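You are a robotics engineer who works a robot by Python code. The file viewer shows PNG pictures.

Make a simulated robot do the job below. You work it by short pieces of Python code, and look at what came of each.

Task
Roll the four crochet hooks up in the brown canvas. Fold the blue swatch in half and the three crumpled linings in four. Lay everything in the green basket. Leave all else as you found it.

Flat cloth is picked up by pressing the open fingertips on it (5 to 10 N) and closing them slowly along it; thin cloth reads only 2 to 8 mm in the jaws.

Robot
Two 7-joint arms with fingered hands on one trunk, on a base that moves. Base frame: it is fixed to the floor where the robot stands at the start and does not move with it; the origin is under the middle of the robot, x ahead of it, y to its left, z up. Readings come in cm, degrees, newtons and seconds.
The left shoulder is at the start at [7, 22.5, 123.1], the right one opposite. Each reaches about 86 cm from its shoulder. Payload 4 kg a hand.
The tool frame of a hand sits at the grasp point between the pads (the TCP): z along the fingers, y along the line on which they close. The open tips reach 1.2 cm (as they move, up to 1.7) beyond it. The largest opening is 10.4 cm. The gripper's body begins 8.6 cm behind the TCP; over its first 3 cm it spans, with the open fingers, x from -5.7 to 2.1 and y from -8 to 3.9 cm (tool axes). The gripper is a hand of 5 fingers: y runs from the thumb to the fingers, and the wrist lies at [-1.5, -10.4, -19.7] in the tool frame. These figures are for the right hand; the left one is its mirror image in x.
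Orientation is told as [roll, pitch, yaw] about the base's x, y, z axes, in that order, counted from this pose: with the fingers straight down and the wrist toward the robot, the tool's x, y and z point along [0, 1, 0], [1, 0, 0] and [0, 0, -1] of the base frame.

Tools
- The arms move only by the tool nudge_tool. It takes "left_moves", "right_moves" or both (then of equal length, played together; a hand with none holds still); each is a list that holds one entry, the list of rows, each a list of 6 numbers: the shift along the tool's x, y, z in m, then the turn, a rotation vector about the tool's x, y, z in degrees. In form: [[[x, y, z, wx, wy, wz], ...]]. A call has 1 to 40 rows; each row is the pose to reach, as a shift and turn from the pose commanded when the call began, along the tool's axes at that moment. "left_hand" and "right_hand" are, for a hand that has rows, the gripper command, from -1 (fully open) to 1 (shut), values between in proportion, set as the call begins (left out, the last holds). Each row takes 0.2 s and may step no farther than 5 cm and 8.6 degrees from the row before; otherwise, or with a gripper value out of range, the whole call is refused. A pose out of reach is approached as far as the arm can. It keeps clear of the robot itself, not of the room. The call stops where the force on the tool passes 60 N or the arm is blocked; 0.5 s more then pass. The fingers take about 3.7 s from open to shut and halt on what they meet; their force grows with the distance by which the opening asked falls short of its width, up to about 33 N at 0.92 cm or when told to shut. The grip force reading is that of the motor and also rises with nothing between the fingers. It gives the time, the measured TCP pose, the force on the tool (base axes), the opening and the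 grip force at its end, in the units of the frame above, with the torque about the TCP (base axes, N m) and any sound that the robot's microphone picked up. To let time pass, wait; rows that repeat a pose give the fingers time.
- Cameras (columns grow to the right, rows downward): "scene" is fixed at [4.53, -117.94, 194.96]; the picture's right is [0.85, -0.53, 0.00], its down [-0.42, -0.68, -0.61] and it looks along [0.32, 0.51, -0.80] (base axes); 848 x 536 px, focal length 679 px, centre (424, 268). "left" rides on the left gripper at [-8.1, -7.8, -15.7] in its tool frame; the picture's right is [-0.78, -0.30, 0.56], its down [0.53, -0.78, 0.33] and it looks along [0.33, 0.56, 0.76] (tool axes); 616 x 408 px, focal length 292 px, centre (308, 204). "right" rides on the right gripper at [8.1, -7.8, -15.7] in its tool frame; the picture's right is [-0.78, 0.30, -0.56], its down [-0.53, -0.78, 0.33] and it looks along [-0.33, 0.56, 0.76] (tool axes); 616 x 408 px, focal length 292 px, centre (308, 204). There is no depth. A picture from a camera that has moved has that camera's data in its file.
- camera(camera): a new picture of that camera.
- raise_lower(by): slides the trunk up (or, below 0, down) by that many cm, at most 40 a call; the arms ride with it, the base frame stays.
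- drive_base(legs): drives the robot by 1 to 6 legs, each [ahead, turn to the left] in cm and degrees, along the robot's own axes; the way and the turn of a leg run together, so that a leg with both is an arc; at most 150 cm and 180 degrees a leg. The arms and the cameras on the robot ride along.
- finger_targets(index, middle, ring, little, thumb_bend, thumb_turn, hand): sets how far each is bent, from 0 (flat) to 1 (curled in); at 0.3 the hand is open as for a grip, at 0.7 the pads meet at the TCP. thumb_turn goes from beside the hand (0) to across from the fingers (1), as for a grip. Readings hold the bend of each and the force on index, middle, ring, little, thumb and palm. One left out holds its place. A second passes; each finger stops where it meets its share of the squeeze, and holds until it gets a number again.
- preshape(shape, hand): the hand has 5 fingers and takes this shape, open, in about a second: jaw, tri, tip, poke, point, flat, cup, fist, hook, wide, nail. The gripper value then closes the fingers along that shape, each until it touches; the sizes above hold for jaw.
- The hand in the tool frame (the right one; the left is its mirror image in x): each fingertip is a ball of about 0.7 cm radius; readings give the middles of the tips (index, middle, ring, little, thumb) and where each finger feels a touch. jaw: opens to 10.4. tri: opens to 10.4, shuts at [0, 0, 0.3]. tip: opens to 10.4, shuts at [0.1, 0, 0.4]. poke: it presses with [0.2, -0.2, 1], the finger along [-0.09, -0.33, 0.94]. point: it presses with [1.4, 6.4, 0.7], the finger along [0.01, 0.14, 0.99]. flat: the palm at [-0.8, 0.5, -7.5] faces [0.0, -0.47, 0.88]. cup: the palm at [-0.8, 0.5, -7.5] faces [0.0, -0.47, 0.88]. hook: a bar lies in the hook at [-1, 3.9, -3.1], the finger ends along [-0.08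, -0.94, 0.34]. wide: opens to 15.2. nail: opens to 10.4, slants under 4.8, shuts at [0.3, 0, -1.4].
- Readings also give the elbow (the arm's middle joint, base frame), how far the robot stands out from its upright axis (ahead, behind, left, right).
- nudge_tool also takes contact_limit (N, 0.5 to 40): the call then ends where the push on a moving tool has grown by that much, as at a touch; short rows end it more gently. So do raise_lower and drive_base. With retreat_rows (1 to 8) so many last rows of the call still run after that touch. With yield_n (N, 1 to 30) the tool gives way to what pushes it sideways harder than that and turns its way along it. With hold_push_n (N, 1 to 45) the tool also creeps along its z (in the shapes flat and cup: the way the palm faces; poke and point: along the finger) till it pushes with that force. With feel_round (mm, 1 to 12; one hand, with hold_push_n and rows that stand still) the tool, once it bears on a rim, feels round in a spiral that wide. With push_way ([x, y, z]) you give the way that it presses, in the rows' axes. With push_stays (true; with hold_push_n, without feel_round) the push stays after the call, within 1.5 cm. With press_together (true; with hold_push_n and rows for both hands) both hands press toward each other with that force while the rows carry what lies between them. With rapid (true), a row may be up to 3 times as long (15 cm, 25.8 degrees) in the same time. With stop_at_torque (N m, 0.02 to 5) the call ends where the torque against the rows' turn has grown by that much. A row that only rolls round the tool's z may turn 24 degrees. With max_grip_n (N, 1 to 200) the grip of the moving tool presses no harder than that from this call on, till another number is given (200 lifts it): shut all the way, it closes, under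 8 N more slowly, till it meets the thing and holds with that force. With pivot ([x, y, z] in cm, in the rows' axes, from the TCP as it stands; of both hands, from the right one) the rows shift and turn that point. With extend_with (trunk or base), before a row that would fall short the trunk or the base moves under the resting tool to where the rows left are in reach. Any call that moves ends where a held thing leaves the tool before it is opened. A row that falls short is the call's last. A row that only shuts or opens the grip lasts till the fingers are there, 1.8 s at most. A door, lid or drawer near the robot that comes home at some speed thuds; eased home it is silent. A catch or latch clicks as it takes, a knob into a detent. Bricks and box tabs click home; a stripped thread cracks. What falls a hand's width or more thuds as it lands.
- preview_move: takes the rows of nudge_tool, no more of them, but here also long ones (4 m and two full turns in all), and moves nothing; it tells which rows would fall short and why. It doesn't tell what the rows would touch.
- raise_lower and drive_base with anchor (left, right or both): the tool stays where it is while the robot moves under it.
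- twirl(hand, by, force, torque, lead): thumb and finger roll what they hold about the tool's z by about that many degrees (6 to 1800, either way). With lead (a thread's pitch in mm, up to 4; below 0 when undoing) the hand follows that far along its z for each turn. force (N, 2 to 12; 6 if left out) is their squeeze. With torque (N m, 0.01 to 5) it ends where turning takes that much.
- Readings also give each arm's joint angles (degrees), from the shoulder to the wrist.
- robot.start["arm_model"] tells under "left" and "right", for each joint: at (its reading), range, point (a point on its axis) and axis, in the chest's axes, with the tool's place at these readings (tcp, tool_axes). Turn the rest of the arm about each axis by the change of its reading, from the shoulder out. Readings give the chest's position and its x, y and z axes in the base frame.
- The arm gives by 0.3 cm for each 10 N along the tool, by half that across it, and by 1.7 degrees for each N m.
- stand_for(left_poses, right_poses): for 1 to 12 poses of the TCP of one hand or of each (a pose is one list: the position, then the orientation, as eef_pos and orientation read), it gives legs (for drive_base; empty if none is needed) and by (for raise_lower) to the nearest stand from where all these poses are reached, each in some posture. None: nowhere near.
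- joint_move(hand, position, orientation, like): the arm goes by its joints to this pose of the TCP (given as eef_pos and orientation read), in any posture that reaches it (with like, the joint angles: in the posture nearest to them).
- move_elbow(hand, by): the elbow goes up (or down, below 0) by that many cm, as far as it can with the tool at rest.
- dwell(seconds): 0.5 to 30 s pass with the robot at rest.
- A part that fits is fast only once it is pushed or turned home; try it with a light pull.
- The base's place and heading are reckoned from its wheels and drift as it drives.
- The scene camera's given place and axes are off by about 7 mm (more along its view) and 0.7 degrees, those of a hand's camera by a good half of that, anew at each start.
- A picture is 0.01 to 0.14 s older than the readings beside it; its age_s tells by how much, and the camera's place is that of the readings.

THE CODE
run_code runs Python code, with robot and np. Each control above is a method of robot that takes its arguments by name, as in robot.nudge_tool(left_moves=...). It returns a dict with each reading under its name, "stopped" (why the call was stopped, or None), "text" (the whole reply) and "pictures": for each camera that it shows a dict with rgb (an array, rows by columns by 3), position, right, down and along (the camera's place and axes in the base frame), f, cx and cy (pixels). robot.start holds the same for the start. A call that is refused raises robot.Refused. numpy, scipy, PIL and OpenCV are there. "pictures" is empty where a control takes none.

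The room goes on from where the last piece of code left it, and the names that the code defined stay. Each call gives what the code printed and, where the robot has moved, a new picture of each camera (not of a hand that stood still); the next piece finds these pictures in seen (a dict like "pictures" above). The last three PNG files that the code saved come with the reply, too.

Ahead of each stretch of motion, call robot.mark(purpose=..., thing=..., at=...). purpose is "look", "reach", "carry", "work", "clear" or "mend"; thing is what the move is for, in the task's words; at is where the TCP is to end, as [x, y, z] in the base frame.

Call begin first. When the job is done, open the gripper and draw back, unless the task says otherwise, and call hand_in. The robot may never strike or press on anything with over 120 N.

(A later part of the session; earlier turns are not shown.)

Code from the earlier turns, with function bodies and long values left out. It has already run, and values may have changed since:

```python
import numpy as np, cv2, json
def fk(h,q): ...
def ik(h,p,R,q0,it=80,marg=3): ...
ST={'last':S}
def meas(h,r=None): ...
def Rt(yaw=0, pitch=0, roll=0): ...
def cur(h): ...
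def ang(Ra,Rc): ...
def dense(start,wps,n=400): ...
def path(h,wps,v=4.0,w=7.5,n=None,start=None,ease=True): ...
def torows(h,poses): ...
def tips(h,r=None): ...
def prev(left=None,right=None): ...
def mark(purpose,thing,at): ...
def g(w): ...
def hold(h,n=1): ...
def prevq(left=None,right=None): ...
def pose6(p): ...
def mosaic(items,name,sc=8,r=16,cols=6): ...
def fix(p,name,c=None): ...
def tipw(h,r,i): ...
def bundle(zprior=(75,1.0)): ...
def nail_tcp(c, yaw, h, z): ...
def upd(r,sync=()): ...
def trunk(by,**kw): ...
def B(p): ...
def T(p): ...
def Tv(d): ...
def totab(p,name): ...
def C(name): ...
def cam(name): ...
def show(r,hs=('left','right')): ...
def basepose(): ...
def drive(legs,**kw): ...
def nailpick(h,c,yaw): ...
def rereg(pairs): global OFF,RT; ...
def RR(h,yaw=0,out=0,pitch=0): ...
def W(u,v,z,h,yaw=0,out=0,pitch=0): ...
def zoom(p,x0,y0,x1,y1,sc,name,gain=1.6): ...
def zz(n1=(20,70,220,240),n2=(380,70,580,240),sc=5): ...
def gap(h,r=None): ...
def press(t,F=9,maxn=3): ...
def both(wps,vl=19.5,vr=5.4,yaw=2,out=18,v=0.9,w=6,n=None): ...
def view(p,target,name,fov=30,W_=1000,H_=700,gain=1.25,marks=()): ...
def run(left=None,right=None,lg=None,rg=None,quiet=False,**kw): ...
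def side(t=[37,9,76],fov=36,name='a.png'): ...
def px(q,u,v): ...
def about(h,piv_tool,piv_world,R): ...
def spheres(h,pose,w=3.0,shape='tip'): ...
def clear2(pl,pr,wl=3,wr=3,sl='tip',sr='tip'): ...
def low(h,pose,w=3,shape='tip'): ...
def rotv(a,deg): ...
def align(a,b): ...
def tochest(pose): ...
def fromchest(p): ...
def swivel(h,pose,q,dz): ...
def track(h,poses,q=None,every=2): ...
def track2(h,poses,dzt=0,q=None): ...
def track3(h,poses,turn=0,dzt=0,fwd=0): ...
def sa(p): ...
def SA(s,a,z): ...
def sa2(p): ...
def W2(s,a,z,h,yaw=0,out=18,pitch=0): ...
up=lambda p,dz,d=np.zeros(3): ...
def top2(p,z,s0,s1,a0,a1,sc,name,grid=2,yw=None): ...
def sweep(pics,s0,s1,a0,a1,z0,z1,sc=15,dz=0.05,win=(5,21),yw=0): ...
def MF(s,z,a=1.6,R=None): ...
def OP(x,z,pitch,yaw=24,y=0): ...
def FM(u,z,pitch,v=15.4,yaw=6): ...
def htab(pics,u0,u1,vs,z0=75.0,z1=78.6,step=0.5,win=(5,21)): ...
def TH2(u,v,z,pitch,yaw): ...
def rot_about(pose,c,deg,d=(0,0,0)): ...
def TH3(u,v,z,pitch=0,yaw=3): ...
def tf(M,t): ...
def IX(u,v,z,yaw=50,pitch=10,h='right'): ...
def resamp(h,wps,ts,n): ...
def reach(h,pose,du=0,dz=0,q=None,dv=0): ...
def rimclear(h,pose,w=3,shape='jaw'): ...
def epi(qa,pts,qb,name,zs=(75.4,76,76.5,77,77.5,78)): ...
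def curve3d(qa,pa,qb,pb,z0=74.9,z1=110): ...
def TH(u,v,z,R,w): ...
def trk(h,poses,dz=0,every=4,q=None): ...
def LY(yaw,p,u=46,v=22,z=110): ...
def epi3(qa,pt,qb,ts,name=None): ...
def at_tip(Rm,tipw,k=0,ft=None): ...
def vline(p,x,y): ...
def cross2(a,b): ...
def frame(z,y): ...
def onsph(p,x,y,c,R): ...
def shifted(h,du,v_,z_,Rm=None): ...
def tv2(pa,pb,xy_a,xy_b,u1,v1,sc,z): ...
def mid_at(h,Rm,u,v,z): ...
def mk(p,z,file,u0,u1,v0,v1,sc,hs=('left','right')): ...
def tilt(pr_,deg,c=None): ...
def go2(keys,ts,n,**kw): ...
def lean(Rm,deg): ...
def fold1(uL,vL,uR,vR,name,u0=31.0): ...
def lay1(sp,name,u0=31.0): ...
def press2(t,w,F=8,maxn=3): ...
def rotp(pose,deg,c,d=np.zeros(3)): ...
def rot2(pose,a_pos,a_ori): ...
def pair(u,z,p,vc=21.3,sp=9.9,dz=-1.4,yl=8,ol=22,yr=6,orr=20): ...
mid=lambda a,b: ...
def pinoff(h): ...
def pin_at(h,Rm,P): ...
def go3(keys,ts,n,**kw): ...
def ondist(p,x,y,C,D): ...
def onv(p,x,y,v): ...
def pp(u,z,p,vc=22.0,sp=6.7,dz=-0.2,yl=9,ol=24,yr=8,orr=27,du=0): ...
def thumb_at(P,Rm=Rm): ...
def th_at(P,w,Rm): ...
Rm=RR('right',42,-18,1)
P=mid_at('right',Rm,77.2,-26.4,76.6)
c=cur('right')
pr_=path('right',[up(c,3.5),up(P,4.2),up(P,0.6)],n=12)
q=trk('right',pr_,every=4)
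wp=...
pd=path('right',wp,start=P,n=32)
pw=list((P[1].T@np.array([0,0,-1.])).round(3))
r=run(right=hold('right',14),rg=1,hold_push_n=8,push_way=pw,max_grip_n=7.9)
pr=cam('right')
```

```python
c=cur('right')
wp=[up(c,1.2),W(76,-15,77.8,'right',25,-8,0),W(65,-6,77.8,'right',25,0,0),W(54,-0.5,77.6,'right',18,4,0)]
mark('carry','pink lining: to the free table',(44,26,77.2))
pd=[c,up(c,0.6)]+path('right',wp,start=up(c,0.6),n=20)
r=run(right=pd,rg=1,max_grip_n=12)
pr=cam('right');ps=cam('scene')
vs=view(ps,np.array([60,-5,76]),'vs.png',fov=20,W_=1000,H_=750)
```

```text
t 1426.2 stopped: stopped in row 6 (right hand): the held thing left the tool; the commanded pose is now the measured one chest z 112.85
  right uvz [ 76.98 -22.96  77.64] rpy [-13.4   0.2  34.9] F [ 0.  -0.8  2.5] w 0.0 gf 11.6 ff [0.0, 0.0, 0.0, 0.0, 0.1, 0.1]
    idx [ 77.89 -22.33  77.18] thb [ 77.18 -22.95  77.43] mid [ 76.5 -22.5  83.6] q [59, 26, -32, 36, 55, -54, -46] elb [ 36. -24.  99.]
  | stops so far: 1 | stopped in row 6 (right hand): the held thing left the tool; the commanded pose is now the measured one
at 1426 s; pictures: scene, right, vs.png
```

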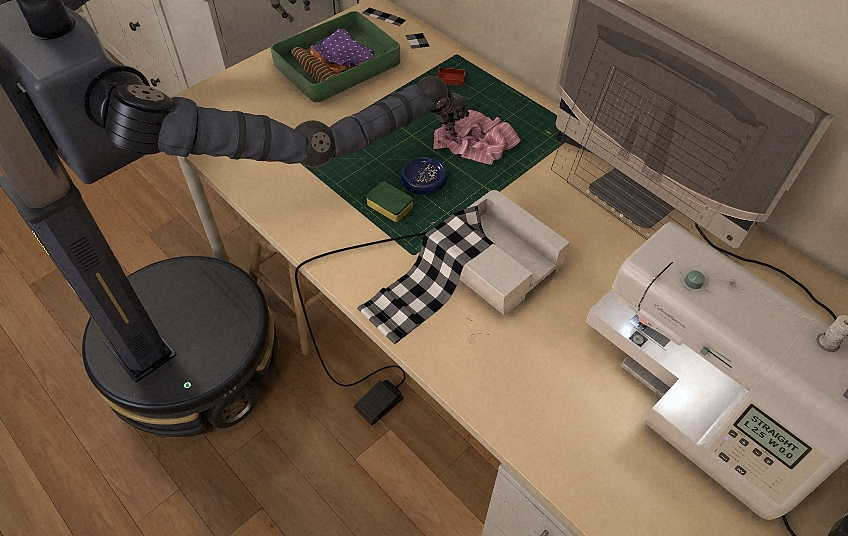

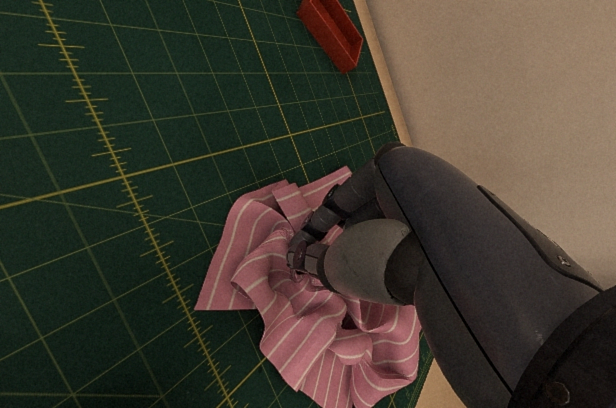

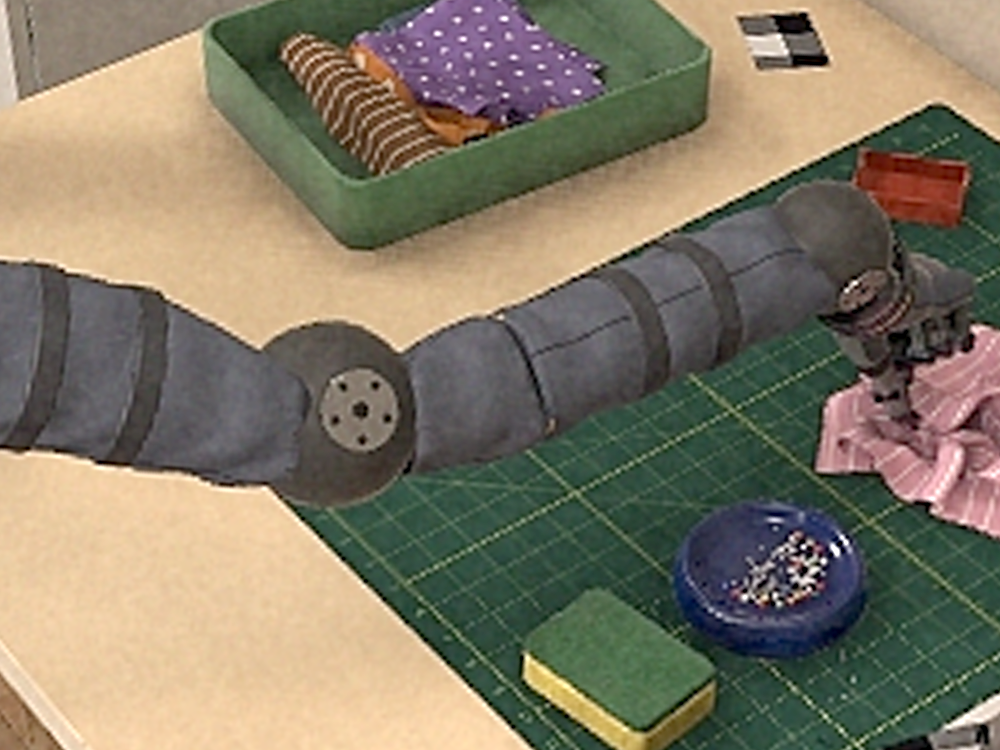

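```python
vr=view(pr,np.array([78,-26,76]),'vr.png',fov=65,W_=1200,H_=900)
vs=view(ps,np.array([80,-27,76]),'vs.png',fov=11,W_=1200,H_=900)
mk(pr,75.5,'t.png',68,88,-38,-14,45,hs=('right',))
```

```text
at 1426 s; pictures: vr.png, vs.png, t.png
```

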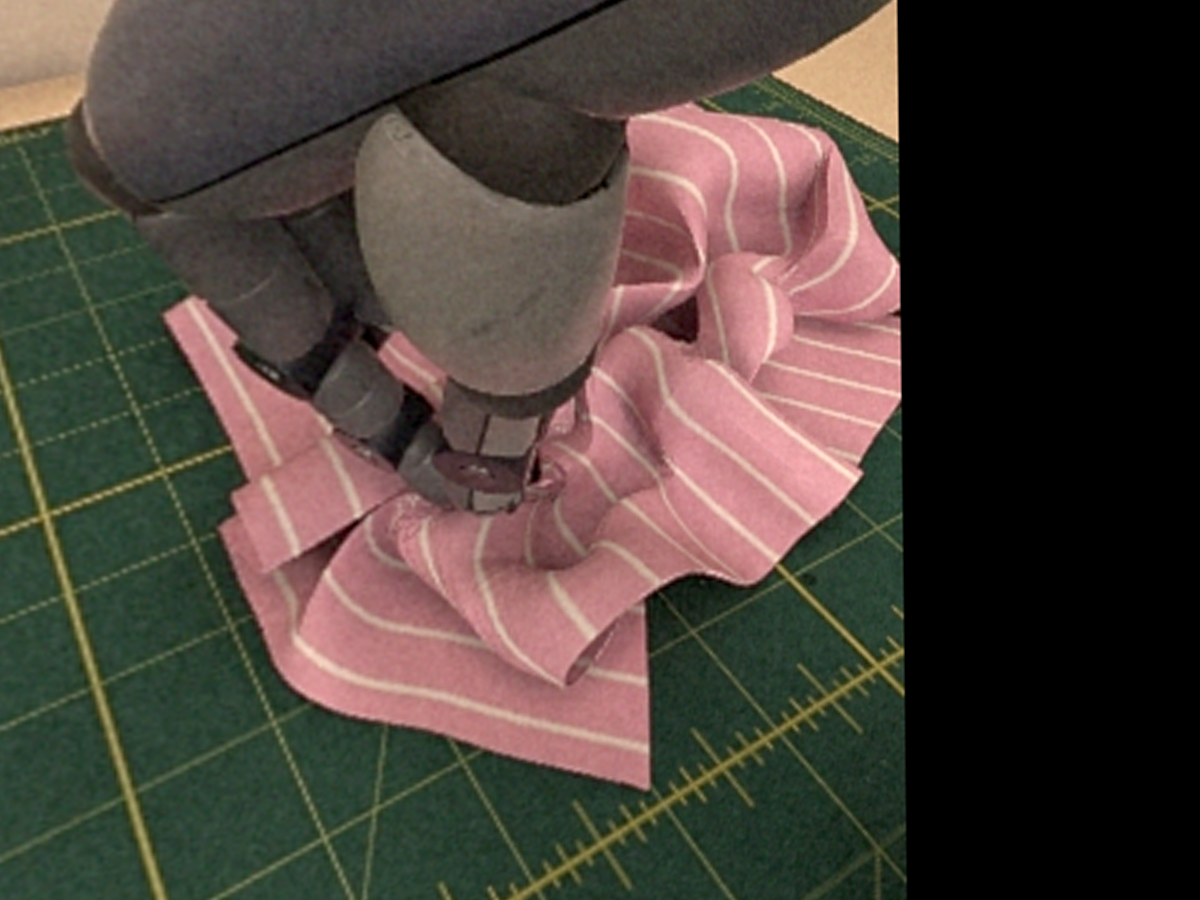

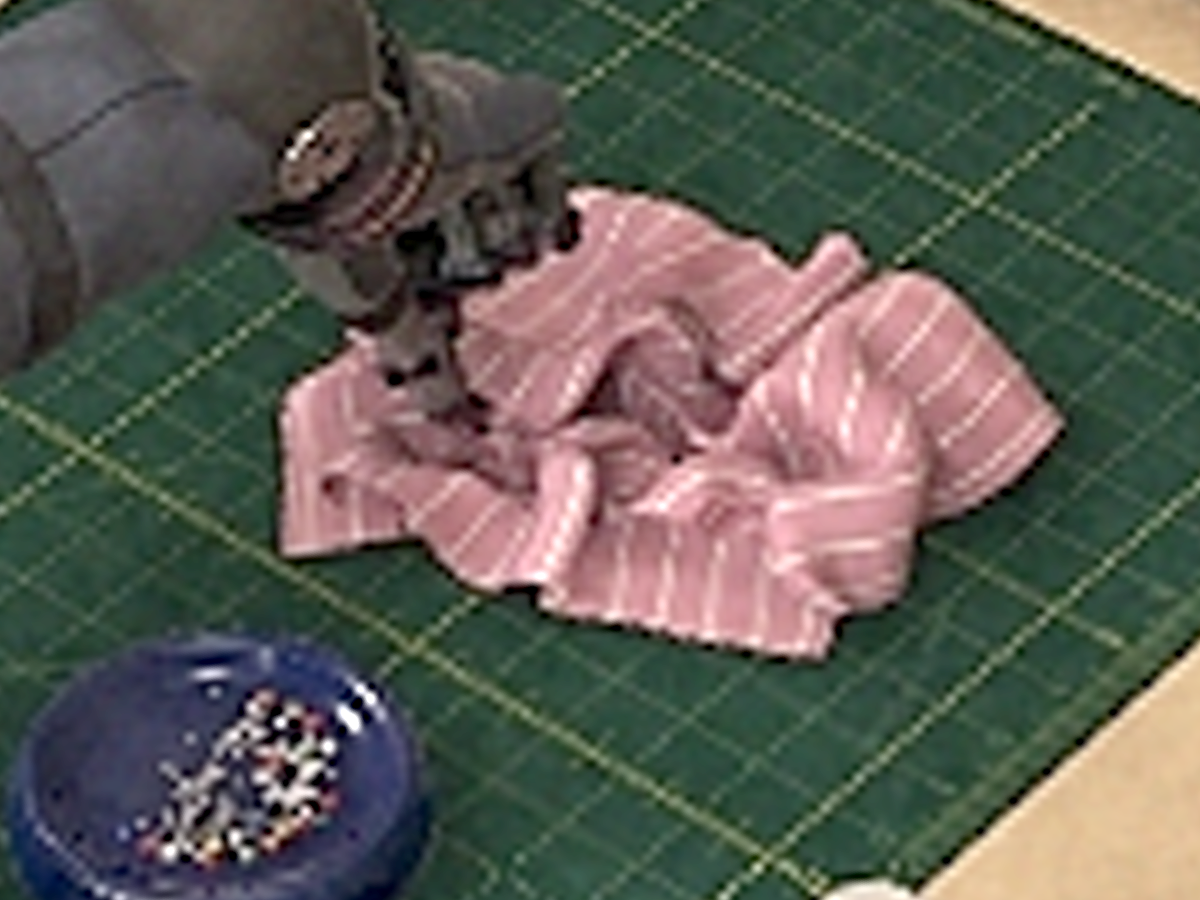

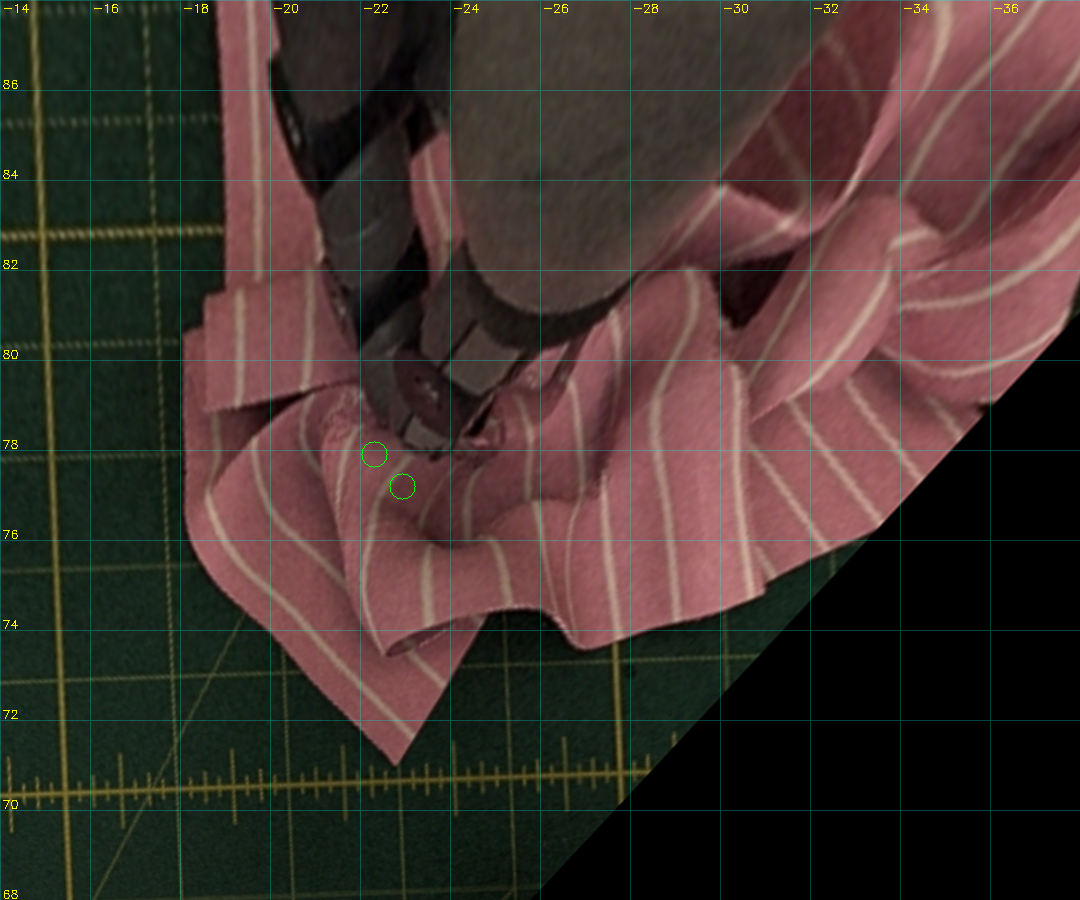

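```python
Rm=RR('right',25,-8,3)
ft=np.array(ST['last']['right_fingertips'])
def ix_at(P,Rm): return (np.array(P,float)-Rm@ft[0],Rm)
A=ix_at([76.4,-25.0,76.2],Rm)
mark('mend','pink lining: new hold after the slip',A[0])
r=run(right=path('right',[up(A,1.6),A],n=5),rg=1,max_grip_n=5)
r=run(right=hold('right',3),hold_push_n=7)
c=cur('right');z0=c[0][2]
wp=[W(75,-15,z0,'right',22,-4,3),W(66,-6.5,z0,'right',22,0,3)]
mark('carry','pink lining: to the free table',(44,26,76.3))
r=run(right=path('right',wp,n=16),hold_push_n=6,push_way=list((c[1].T@np.array([0,0,-1.])).round(3)))
pr=cam('right');ps=cam('scene')
vs=view(ps,np.array([70,-12,76]),'vs.png',fov=18,W_=1000,H_=750)
```

```text
t 1427.7 stopped: None chest z 112.85
  right uvz [ 75.4  -25.54  76.72] rpy [-6.6  2.6 25. ] F [ 0.6 -0.7  2. ] w 0.0 gf 5.1 ff [0.0, 0.0, 0.0, 0.1, 0.0, 0.0]
    idx [ 76.32 -25.09  76.23] thb [ 75.44 -25.61  76.45] mid [ 75.6 -25.7  82.4] q [60, 26, -30, 33, 54, -56, -38] elb [ 36. -25.  99.]
  | stops so far: 1
t 1428.5 stopped: None chest z 112.86
  right uvz [ 75.44 -25.53  76.52] rpy [-6.7  2.4 25.1] F [-0.5 -0.2  5.1] w 0.0 gf 5.2 ff [0.0, 0.1, 0.0, 0.0, 0.0, 0.0]
    idx [ 76.36 -25.08  76.03] thb [ 75.49 -25.6   76.25] mid [ 75.6 -25.7  82.2] q [60, 26, -30, 32, 54, -56, -38] elb [ 36. -24.  99.]
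  | stops so far: 1
t 1432.1 stopped: None chest z 112.86
  right uvz [66.02 -6.58 76.51] rpy [ 0.8  2.5 21.9] F [ 1.1 -2.3  4.8] w 0.0 gf 5.0 ff [0.0, 0.1, 0.1, 0.1, 0.1, 0.0]
    idx [66.94 -6.13 76.03] thb [66.04 -6.62 76.23] mid [66.5 -7.5 82.1] q [41, 25, -33, 79, 38, -69, 5] elb [ 30. -24.  91.]
  | stops so far: 1
at 1432 s; pictures: scene, right, vs.png
```

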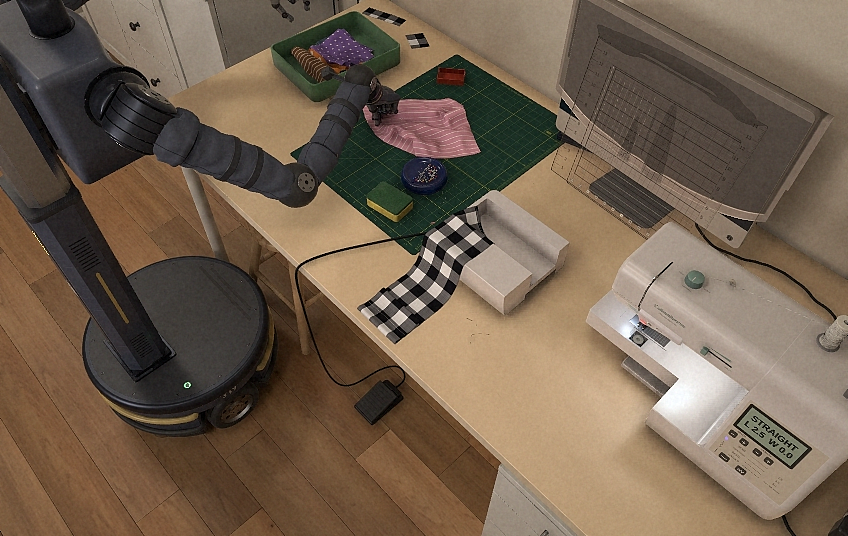

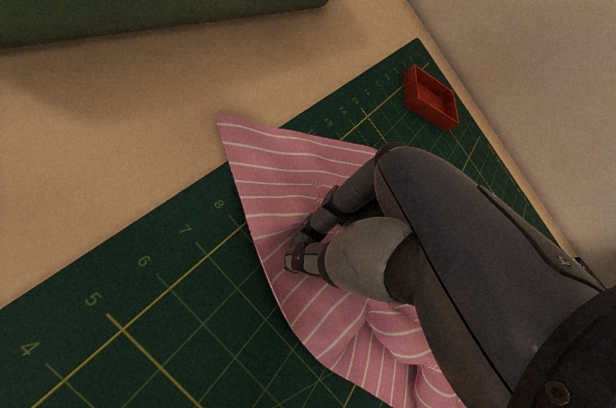

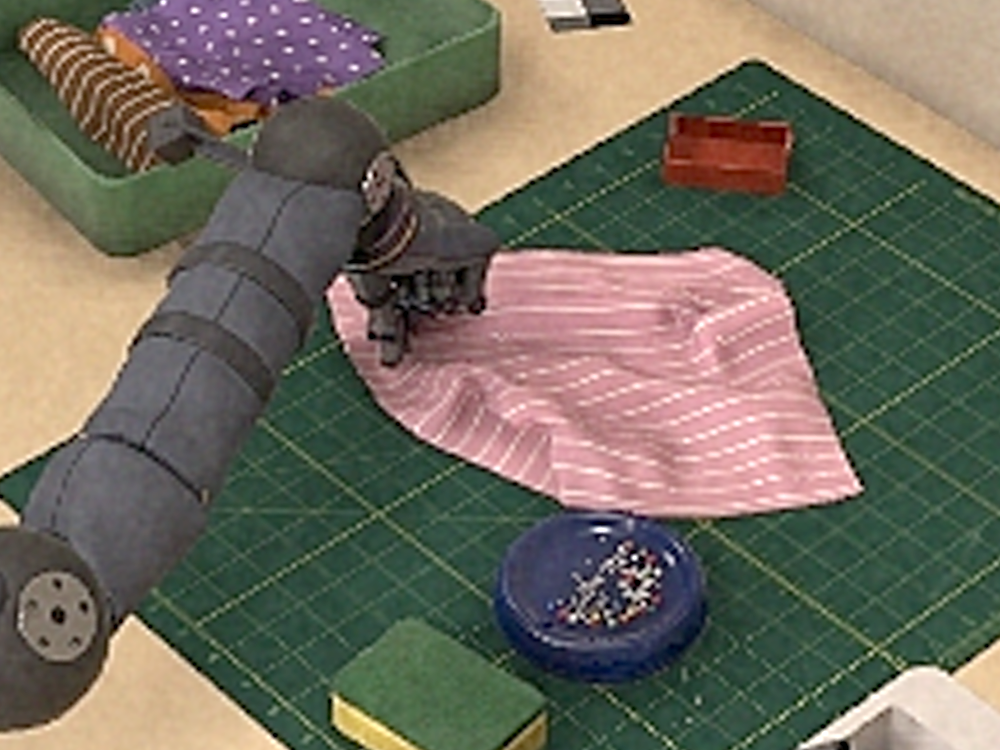

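```python
mk(ps,75.5,'t.png',52,96,-40,14,22,hs=('right',))
mk(pr,75.5,'t2.png',52,96,-40,14,22,hs=('right',))
```

```text
at 1432 s; pictures: t.png, t2.png
```

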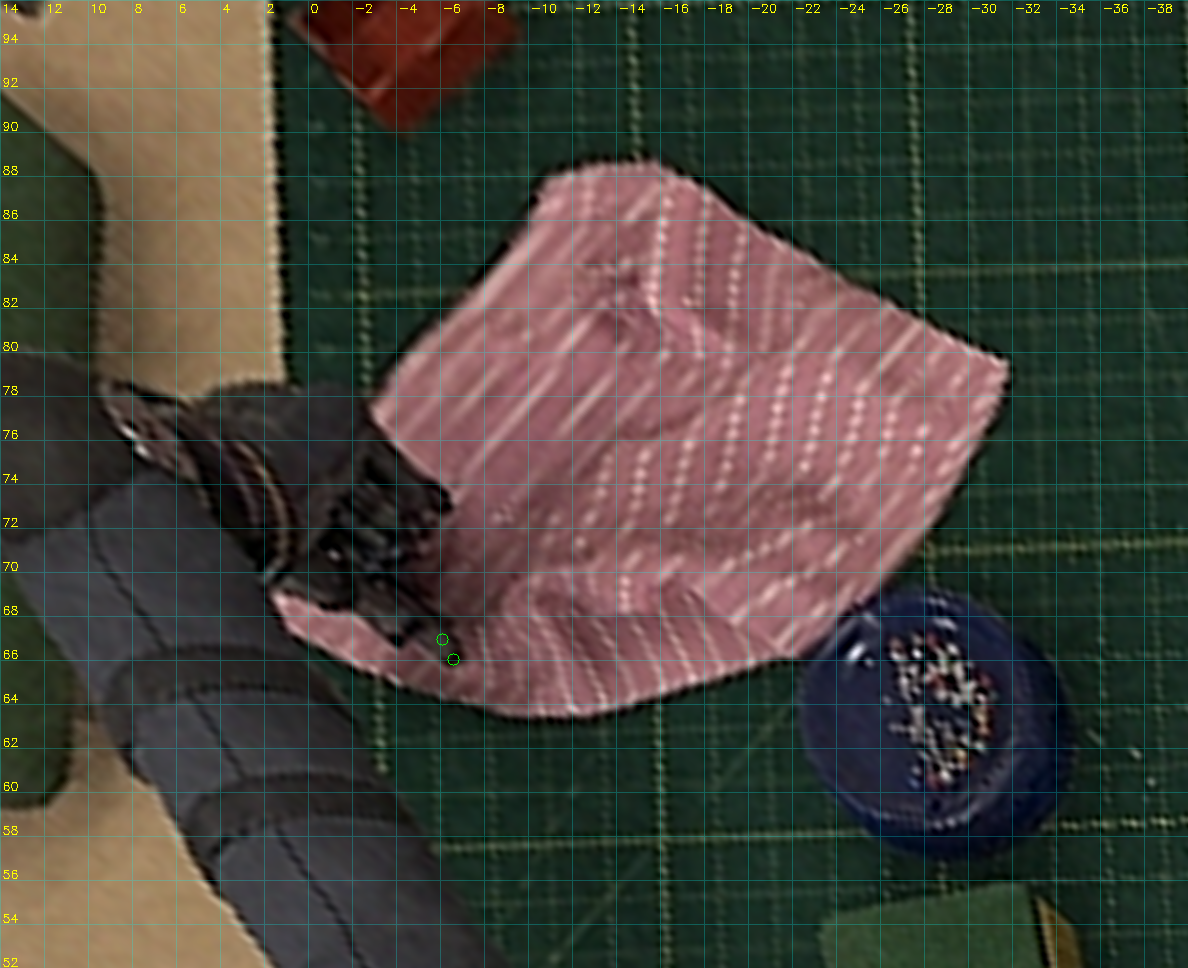

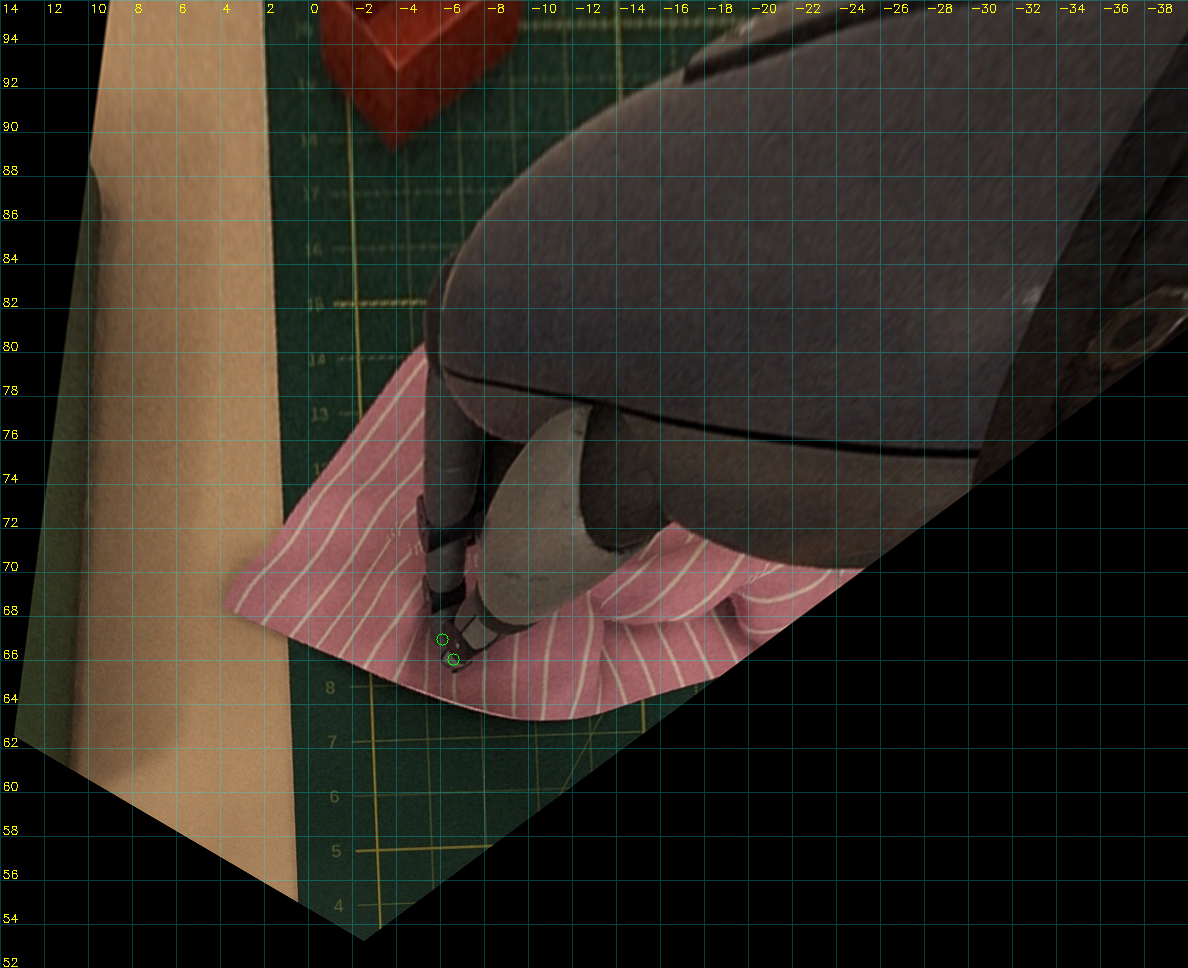

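```python
vr=view(pr,np.array([68,-14,76]),'vr.png',fov=50,W_=1200,H_=900)
pl=cam('left')
vl=view(pl,np.array([80,-10,76]),'vl.png',fov=40,W_=1200,H_=900)
vs=view(ps,np.array([76,-16,76]),'vs.png',fov=13,W_=1200,H_=900)
```

```text
at 1432 s; pictures: vr.png, vl.png, vs.png
```

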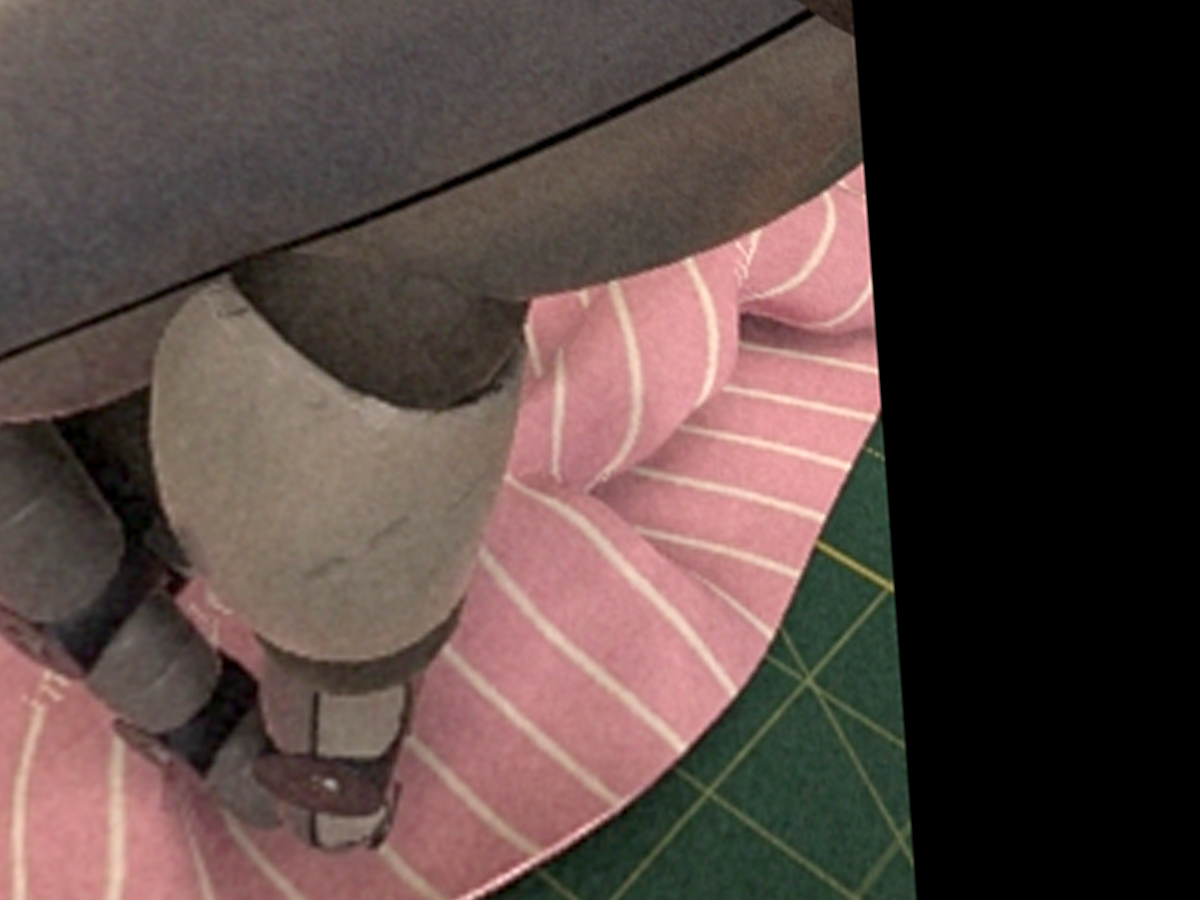

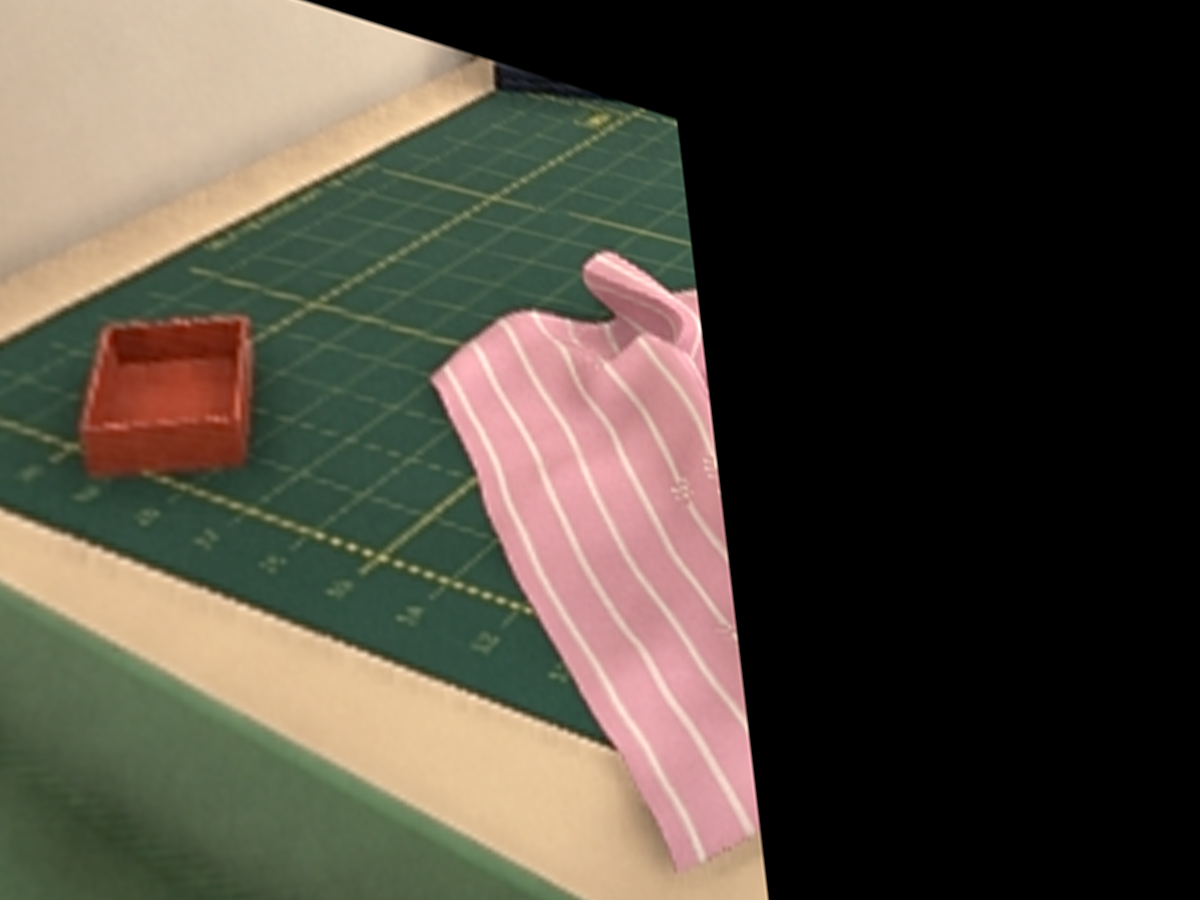

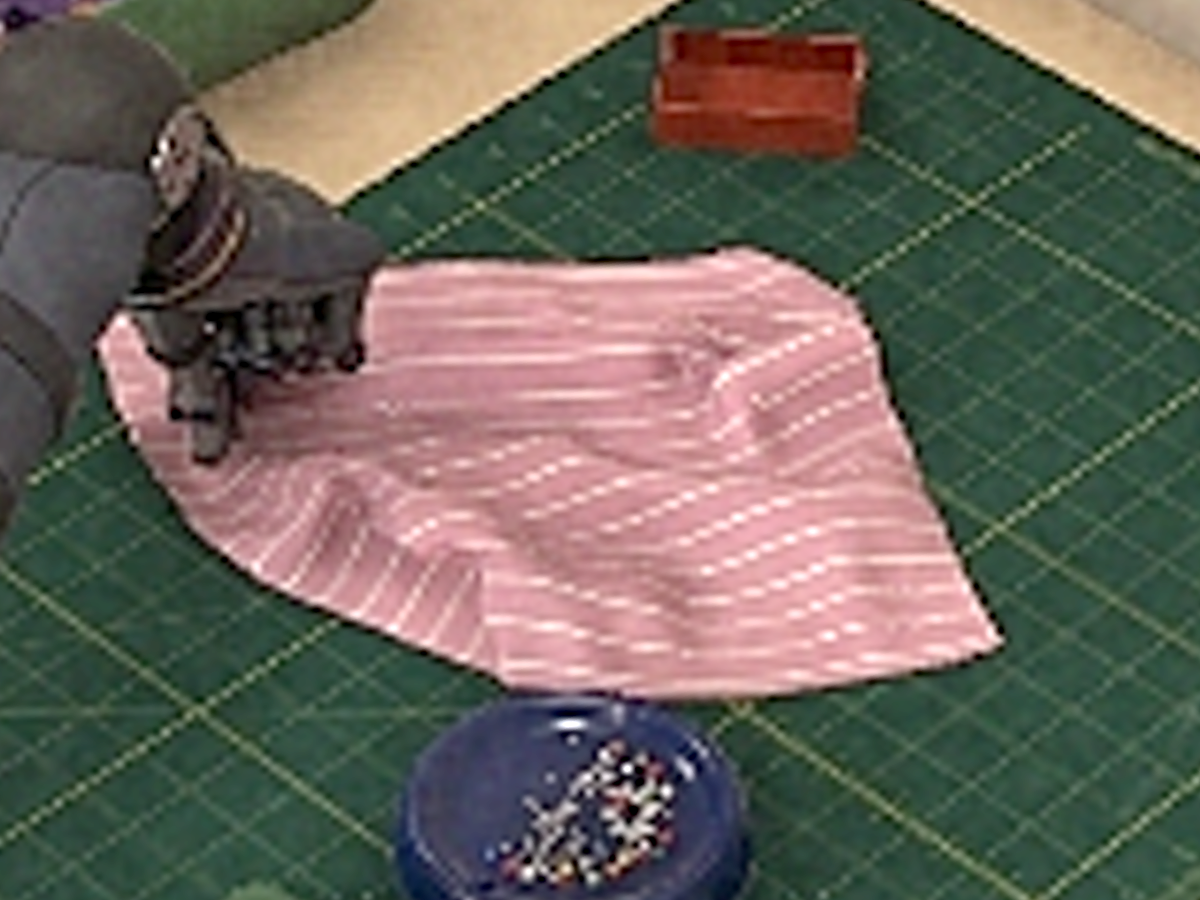

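```python
fo=np.array([0,0.95,0.45])
def ixp(h,P,yaw,out,p): 
    Rm=RR(h,yaw,out,p);return (np.array(P,float)-Rm@fo,Rm)
print(np.array(ST['last']['right_fingertips'])[[0,4]])
AL=ixp('left',[69.0,1.0,76.1],20,8,3);AR=ixp('right',[67.0,-17.2,76.1],22,6,3)
pl_=path('left',[W(68,18,88,'left',15,16,-12),up(AL,6,np.array([0,2,0])),up(AL,0.4)],n=16)
pr_=path('right',[up(cur('right'),4.5,np.array([-1,-1,0])),up(AR,4.5,np.array([-1.5,1.5,0])),up(AR,0.4)],n=16)
print(min(clear2(a,b,1,0)[0] for a,b in zip(pl_,pr_)),min(rimclear('left',p,1,'tip') for p in pl_))
ql=trk('left',pl_,every=5);qr=trk('right',pr_,every=5)
wl=[AL,ixp('left',[62,4.5,76.1],25,8,3),ixp('left',[46,7,76],40,8,3),ixp('left',[31,7,76],55,8,3)]
wr=[AR,ixp('right',[61,-16,76.1],26,8,3),ixp('right',[46,-14.5,76],42,10,3),ixp('right',[31,-14.5,76],60,12,3)]
ts=[0,0.22,0.6,1]
dl=resamp('left',wl,ts,24);dr=resamp('right',wr,ts,24)
print(min(clear2(a,b,0,0)[0] for a,b in zip(dl,dr)),min(rimclear('left',p,1,'tip') for p in dl))
trk('left',dl,q=ql,every=6);trk('right',dr,q=qr,every=6);
```

```text
[[ 0.07  1.04  0.44]
 [-0.05  0.02  0.28]]
7.2 2.9
0 [ 69  46 -75  88  59 -33  37] err 0.0 elb(chest) [30. 45. -8.] wr [55. 27. -9.]
5 [ 72  31 -77  84  52 -46  46] err 0.0 elb(chest) [35. 38. -9.] wr [56. 15. -8.]
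10 [ 75   9 -81  64  57 -53  42] err 0.0 elb(chest) [39. 26. -8.] wr [59.  2. -9.]
15 [ 70  -5 -83  42  60 -47  33] err 0.0 elb(chest) [ 38.  18. -11.] wr [ 60.  -4. -16.]
0 [ 41  25 -33  79  39 -69   5] err 0.0 elb(chest) [ 28. -36. -22.] wr [ 56. -24. -16.]
5 [ 42  30 -30  85  44 -75   5] err 0.0 elb(chest) [ 28. -38. -21.] wr [ 55. -27. -12.]
10 [ 40  36 -24  80  54 -74  -4] err 0.0 elb(chest) [ 26. -41. -20.] wr [ 55. -35. -12.]
15 [ 40  34 -24  71  55 -68 -11] err 0.0 elb(chest) [ 26. -40. -20.] wr [ 57. -37. -16.]
7.8 -0.6
0 [ 70  -3 -83  46  59 -48  35] err 0.0 elb(chest) [ 38.  19. -11.] wr [ 59.  -3. -17.]
6 [ 67  13 -86  75  53 -51  44] err 0.0 elb(chest) [ 37.  28. -12.] wr [ 53.   1. -17.]
12 [ 64  26 -89 104  46 -54  49] err 0.0 elb(chest) [ 34.  35. -14.] wr [ 42.   5. -17.]
18 [ 60  31 -93 122  39 -56  51] err 0.0 elb(chest) [ 32.  38. -15.] wr [ 33.   7. -17.]
23 [ 58  32 -96 129  35 -58  51] err 0.0 elb(chest) [ 31.  38. -16.] wr [ 28.   7. -17.]
0 [ 39  34 -24  72  56 -68 -11] err 0.0 elb(chest) [ 26. -40. -20.] wr [ 56. -37. -16.]
6 [ 29  40 -21  87  60 -70  -9] err 0.0 elb(chest) [ 21. -43. -22.] wr [ 51. -37. -17.]
12 [  9  51 -14 107  72 -69 -14] err 0.0 elb(chest) [ 12. -48. -21.] wr [ 41. -38. -17.]
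18 [-14  60  -2 120  83 -64 -25] err 0.0 elb(chest) [  5. -51. -17.] wr [ 33. -38. -17.]
23 [-29  62   8 126  88 -63 -34] err 0.0 elb(chest) [  1. -52. -14.] wr [ 29. -39. -17.]
at 1432 s; pictures: none, as the robot has not moved
```

```python
AL=ixp('left',[68.8,0.6,76.1],18,3,3)
pl_=path('left',[W(68,18,88,'left',15,14,-12),up(AL,6,np.array([0,2,0])),up(AL,0.7)],n=16)
pr_=path('right',[up(cur('right'),4.5,np.array([-1,-1,0])),up(AR,4.5,np.array([-1.5,1.5,0])),up(AR,0.9,np.array([-0.6,0.3,0]))],n=16)
print(min(clear2(a,b,1,0)[0] for a,b in zip(pl_,pr_)),min(rimclear('left',p,1,'tip') for p in pl_))
mark('reach','pink lining: both ends of its near edge',AR[0])
r=run(left=pl_,right=pr_,lg=1,rg=1,max_grip_n=5)
pr=cam('right');pl=cam('left');ps=cam('scene')
vr=view(pr,np.array([69,-17,76]),'vr.png',fov=55,W_=1000,H_=750)
vl=view(pl,np.array([72,-8,76]),'vl.png',fov=85,W_=1200,H_=900)
mk(pl,75.5,'t.png',56,92,-34,8,24)
```

```text
4.7 3.6
t 1435.7 stopped: None chest z 112.85
  left uvz [68.08  0.85 77.18] rpy [ -3.8   2.4 -17.8] F [0.3 1.5 0.7] w 0.0 gf 3.1 ff [0.0, 0.0, 0.0, 0.0, 0.0, 0.1]
    idx [68.13  0.49 76.8 ] thb [67.22  1.14 76.9 ] mid [68.4  1.9 82.4] q [72, -7, -87, 42, 55, -50, 40] elb [ 38.  28. 103.]
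  right uvz [ 65.53 -17.41  77.45] rpy [ 7.1  2.8 22.1] F [-0.6 -1.9  1. ] w 0.0 gf 5.4 ff [0.0, 0.0, 0.1, 0.0, 0.0, 0.0]
    idx [ 66.43 -16.91  76.97] thb [ 65.4  -17.39  77.15] mid [ 66.1 -18.8  82.7] q [39, 35, -24, 74, 55, -69, -10] elb [ 28. -29.  93.]
  | stops so far: 1
at 1436 s; pictures: scene, right, left, vr.png, vl.png, t.png
```

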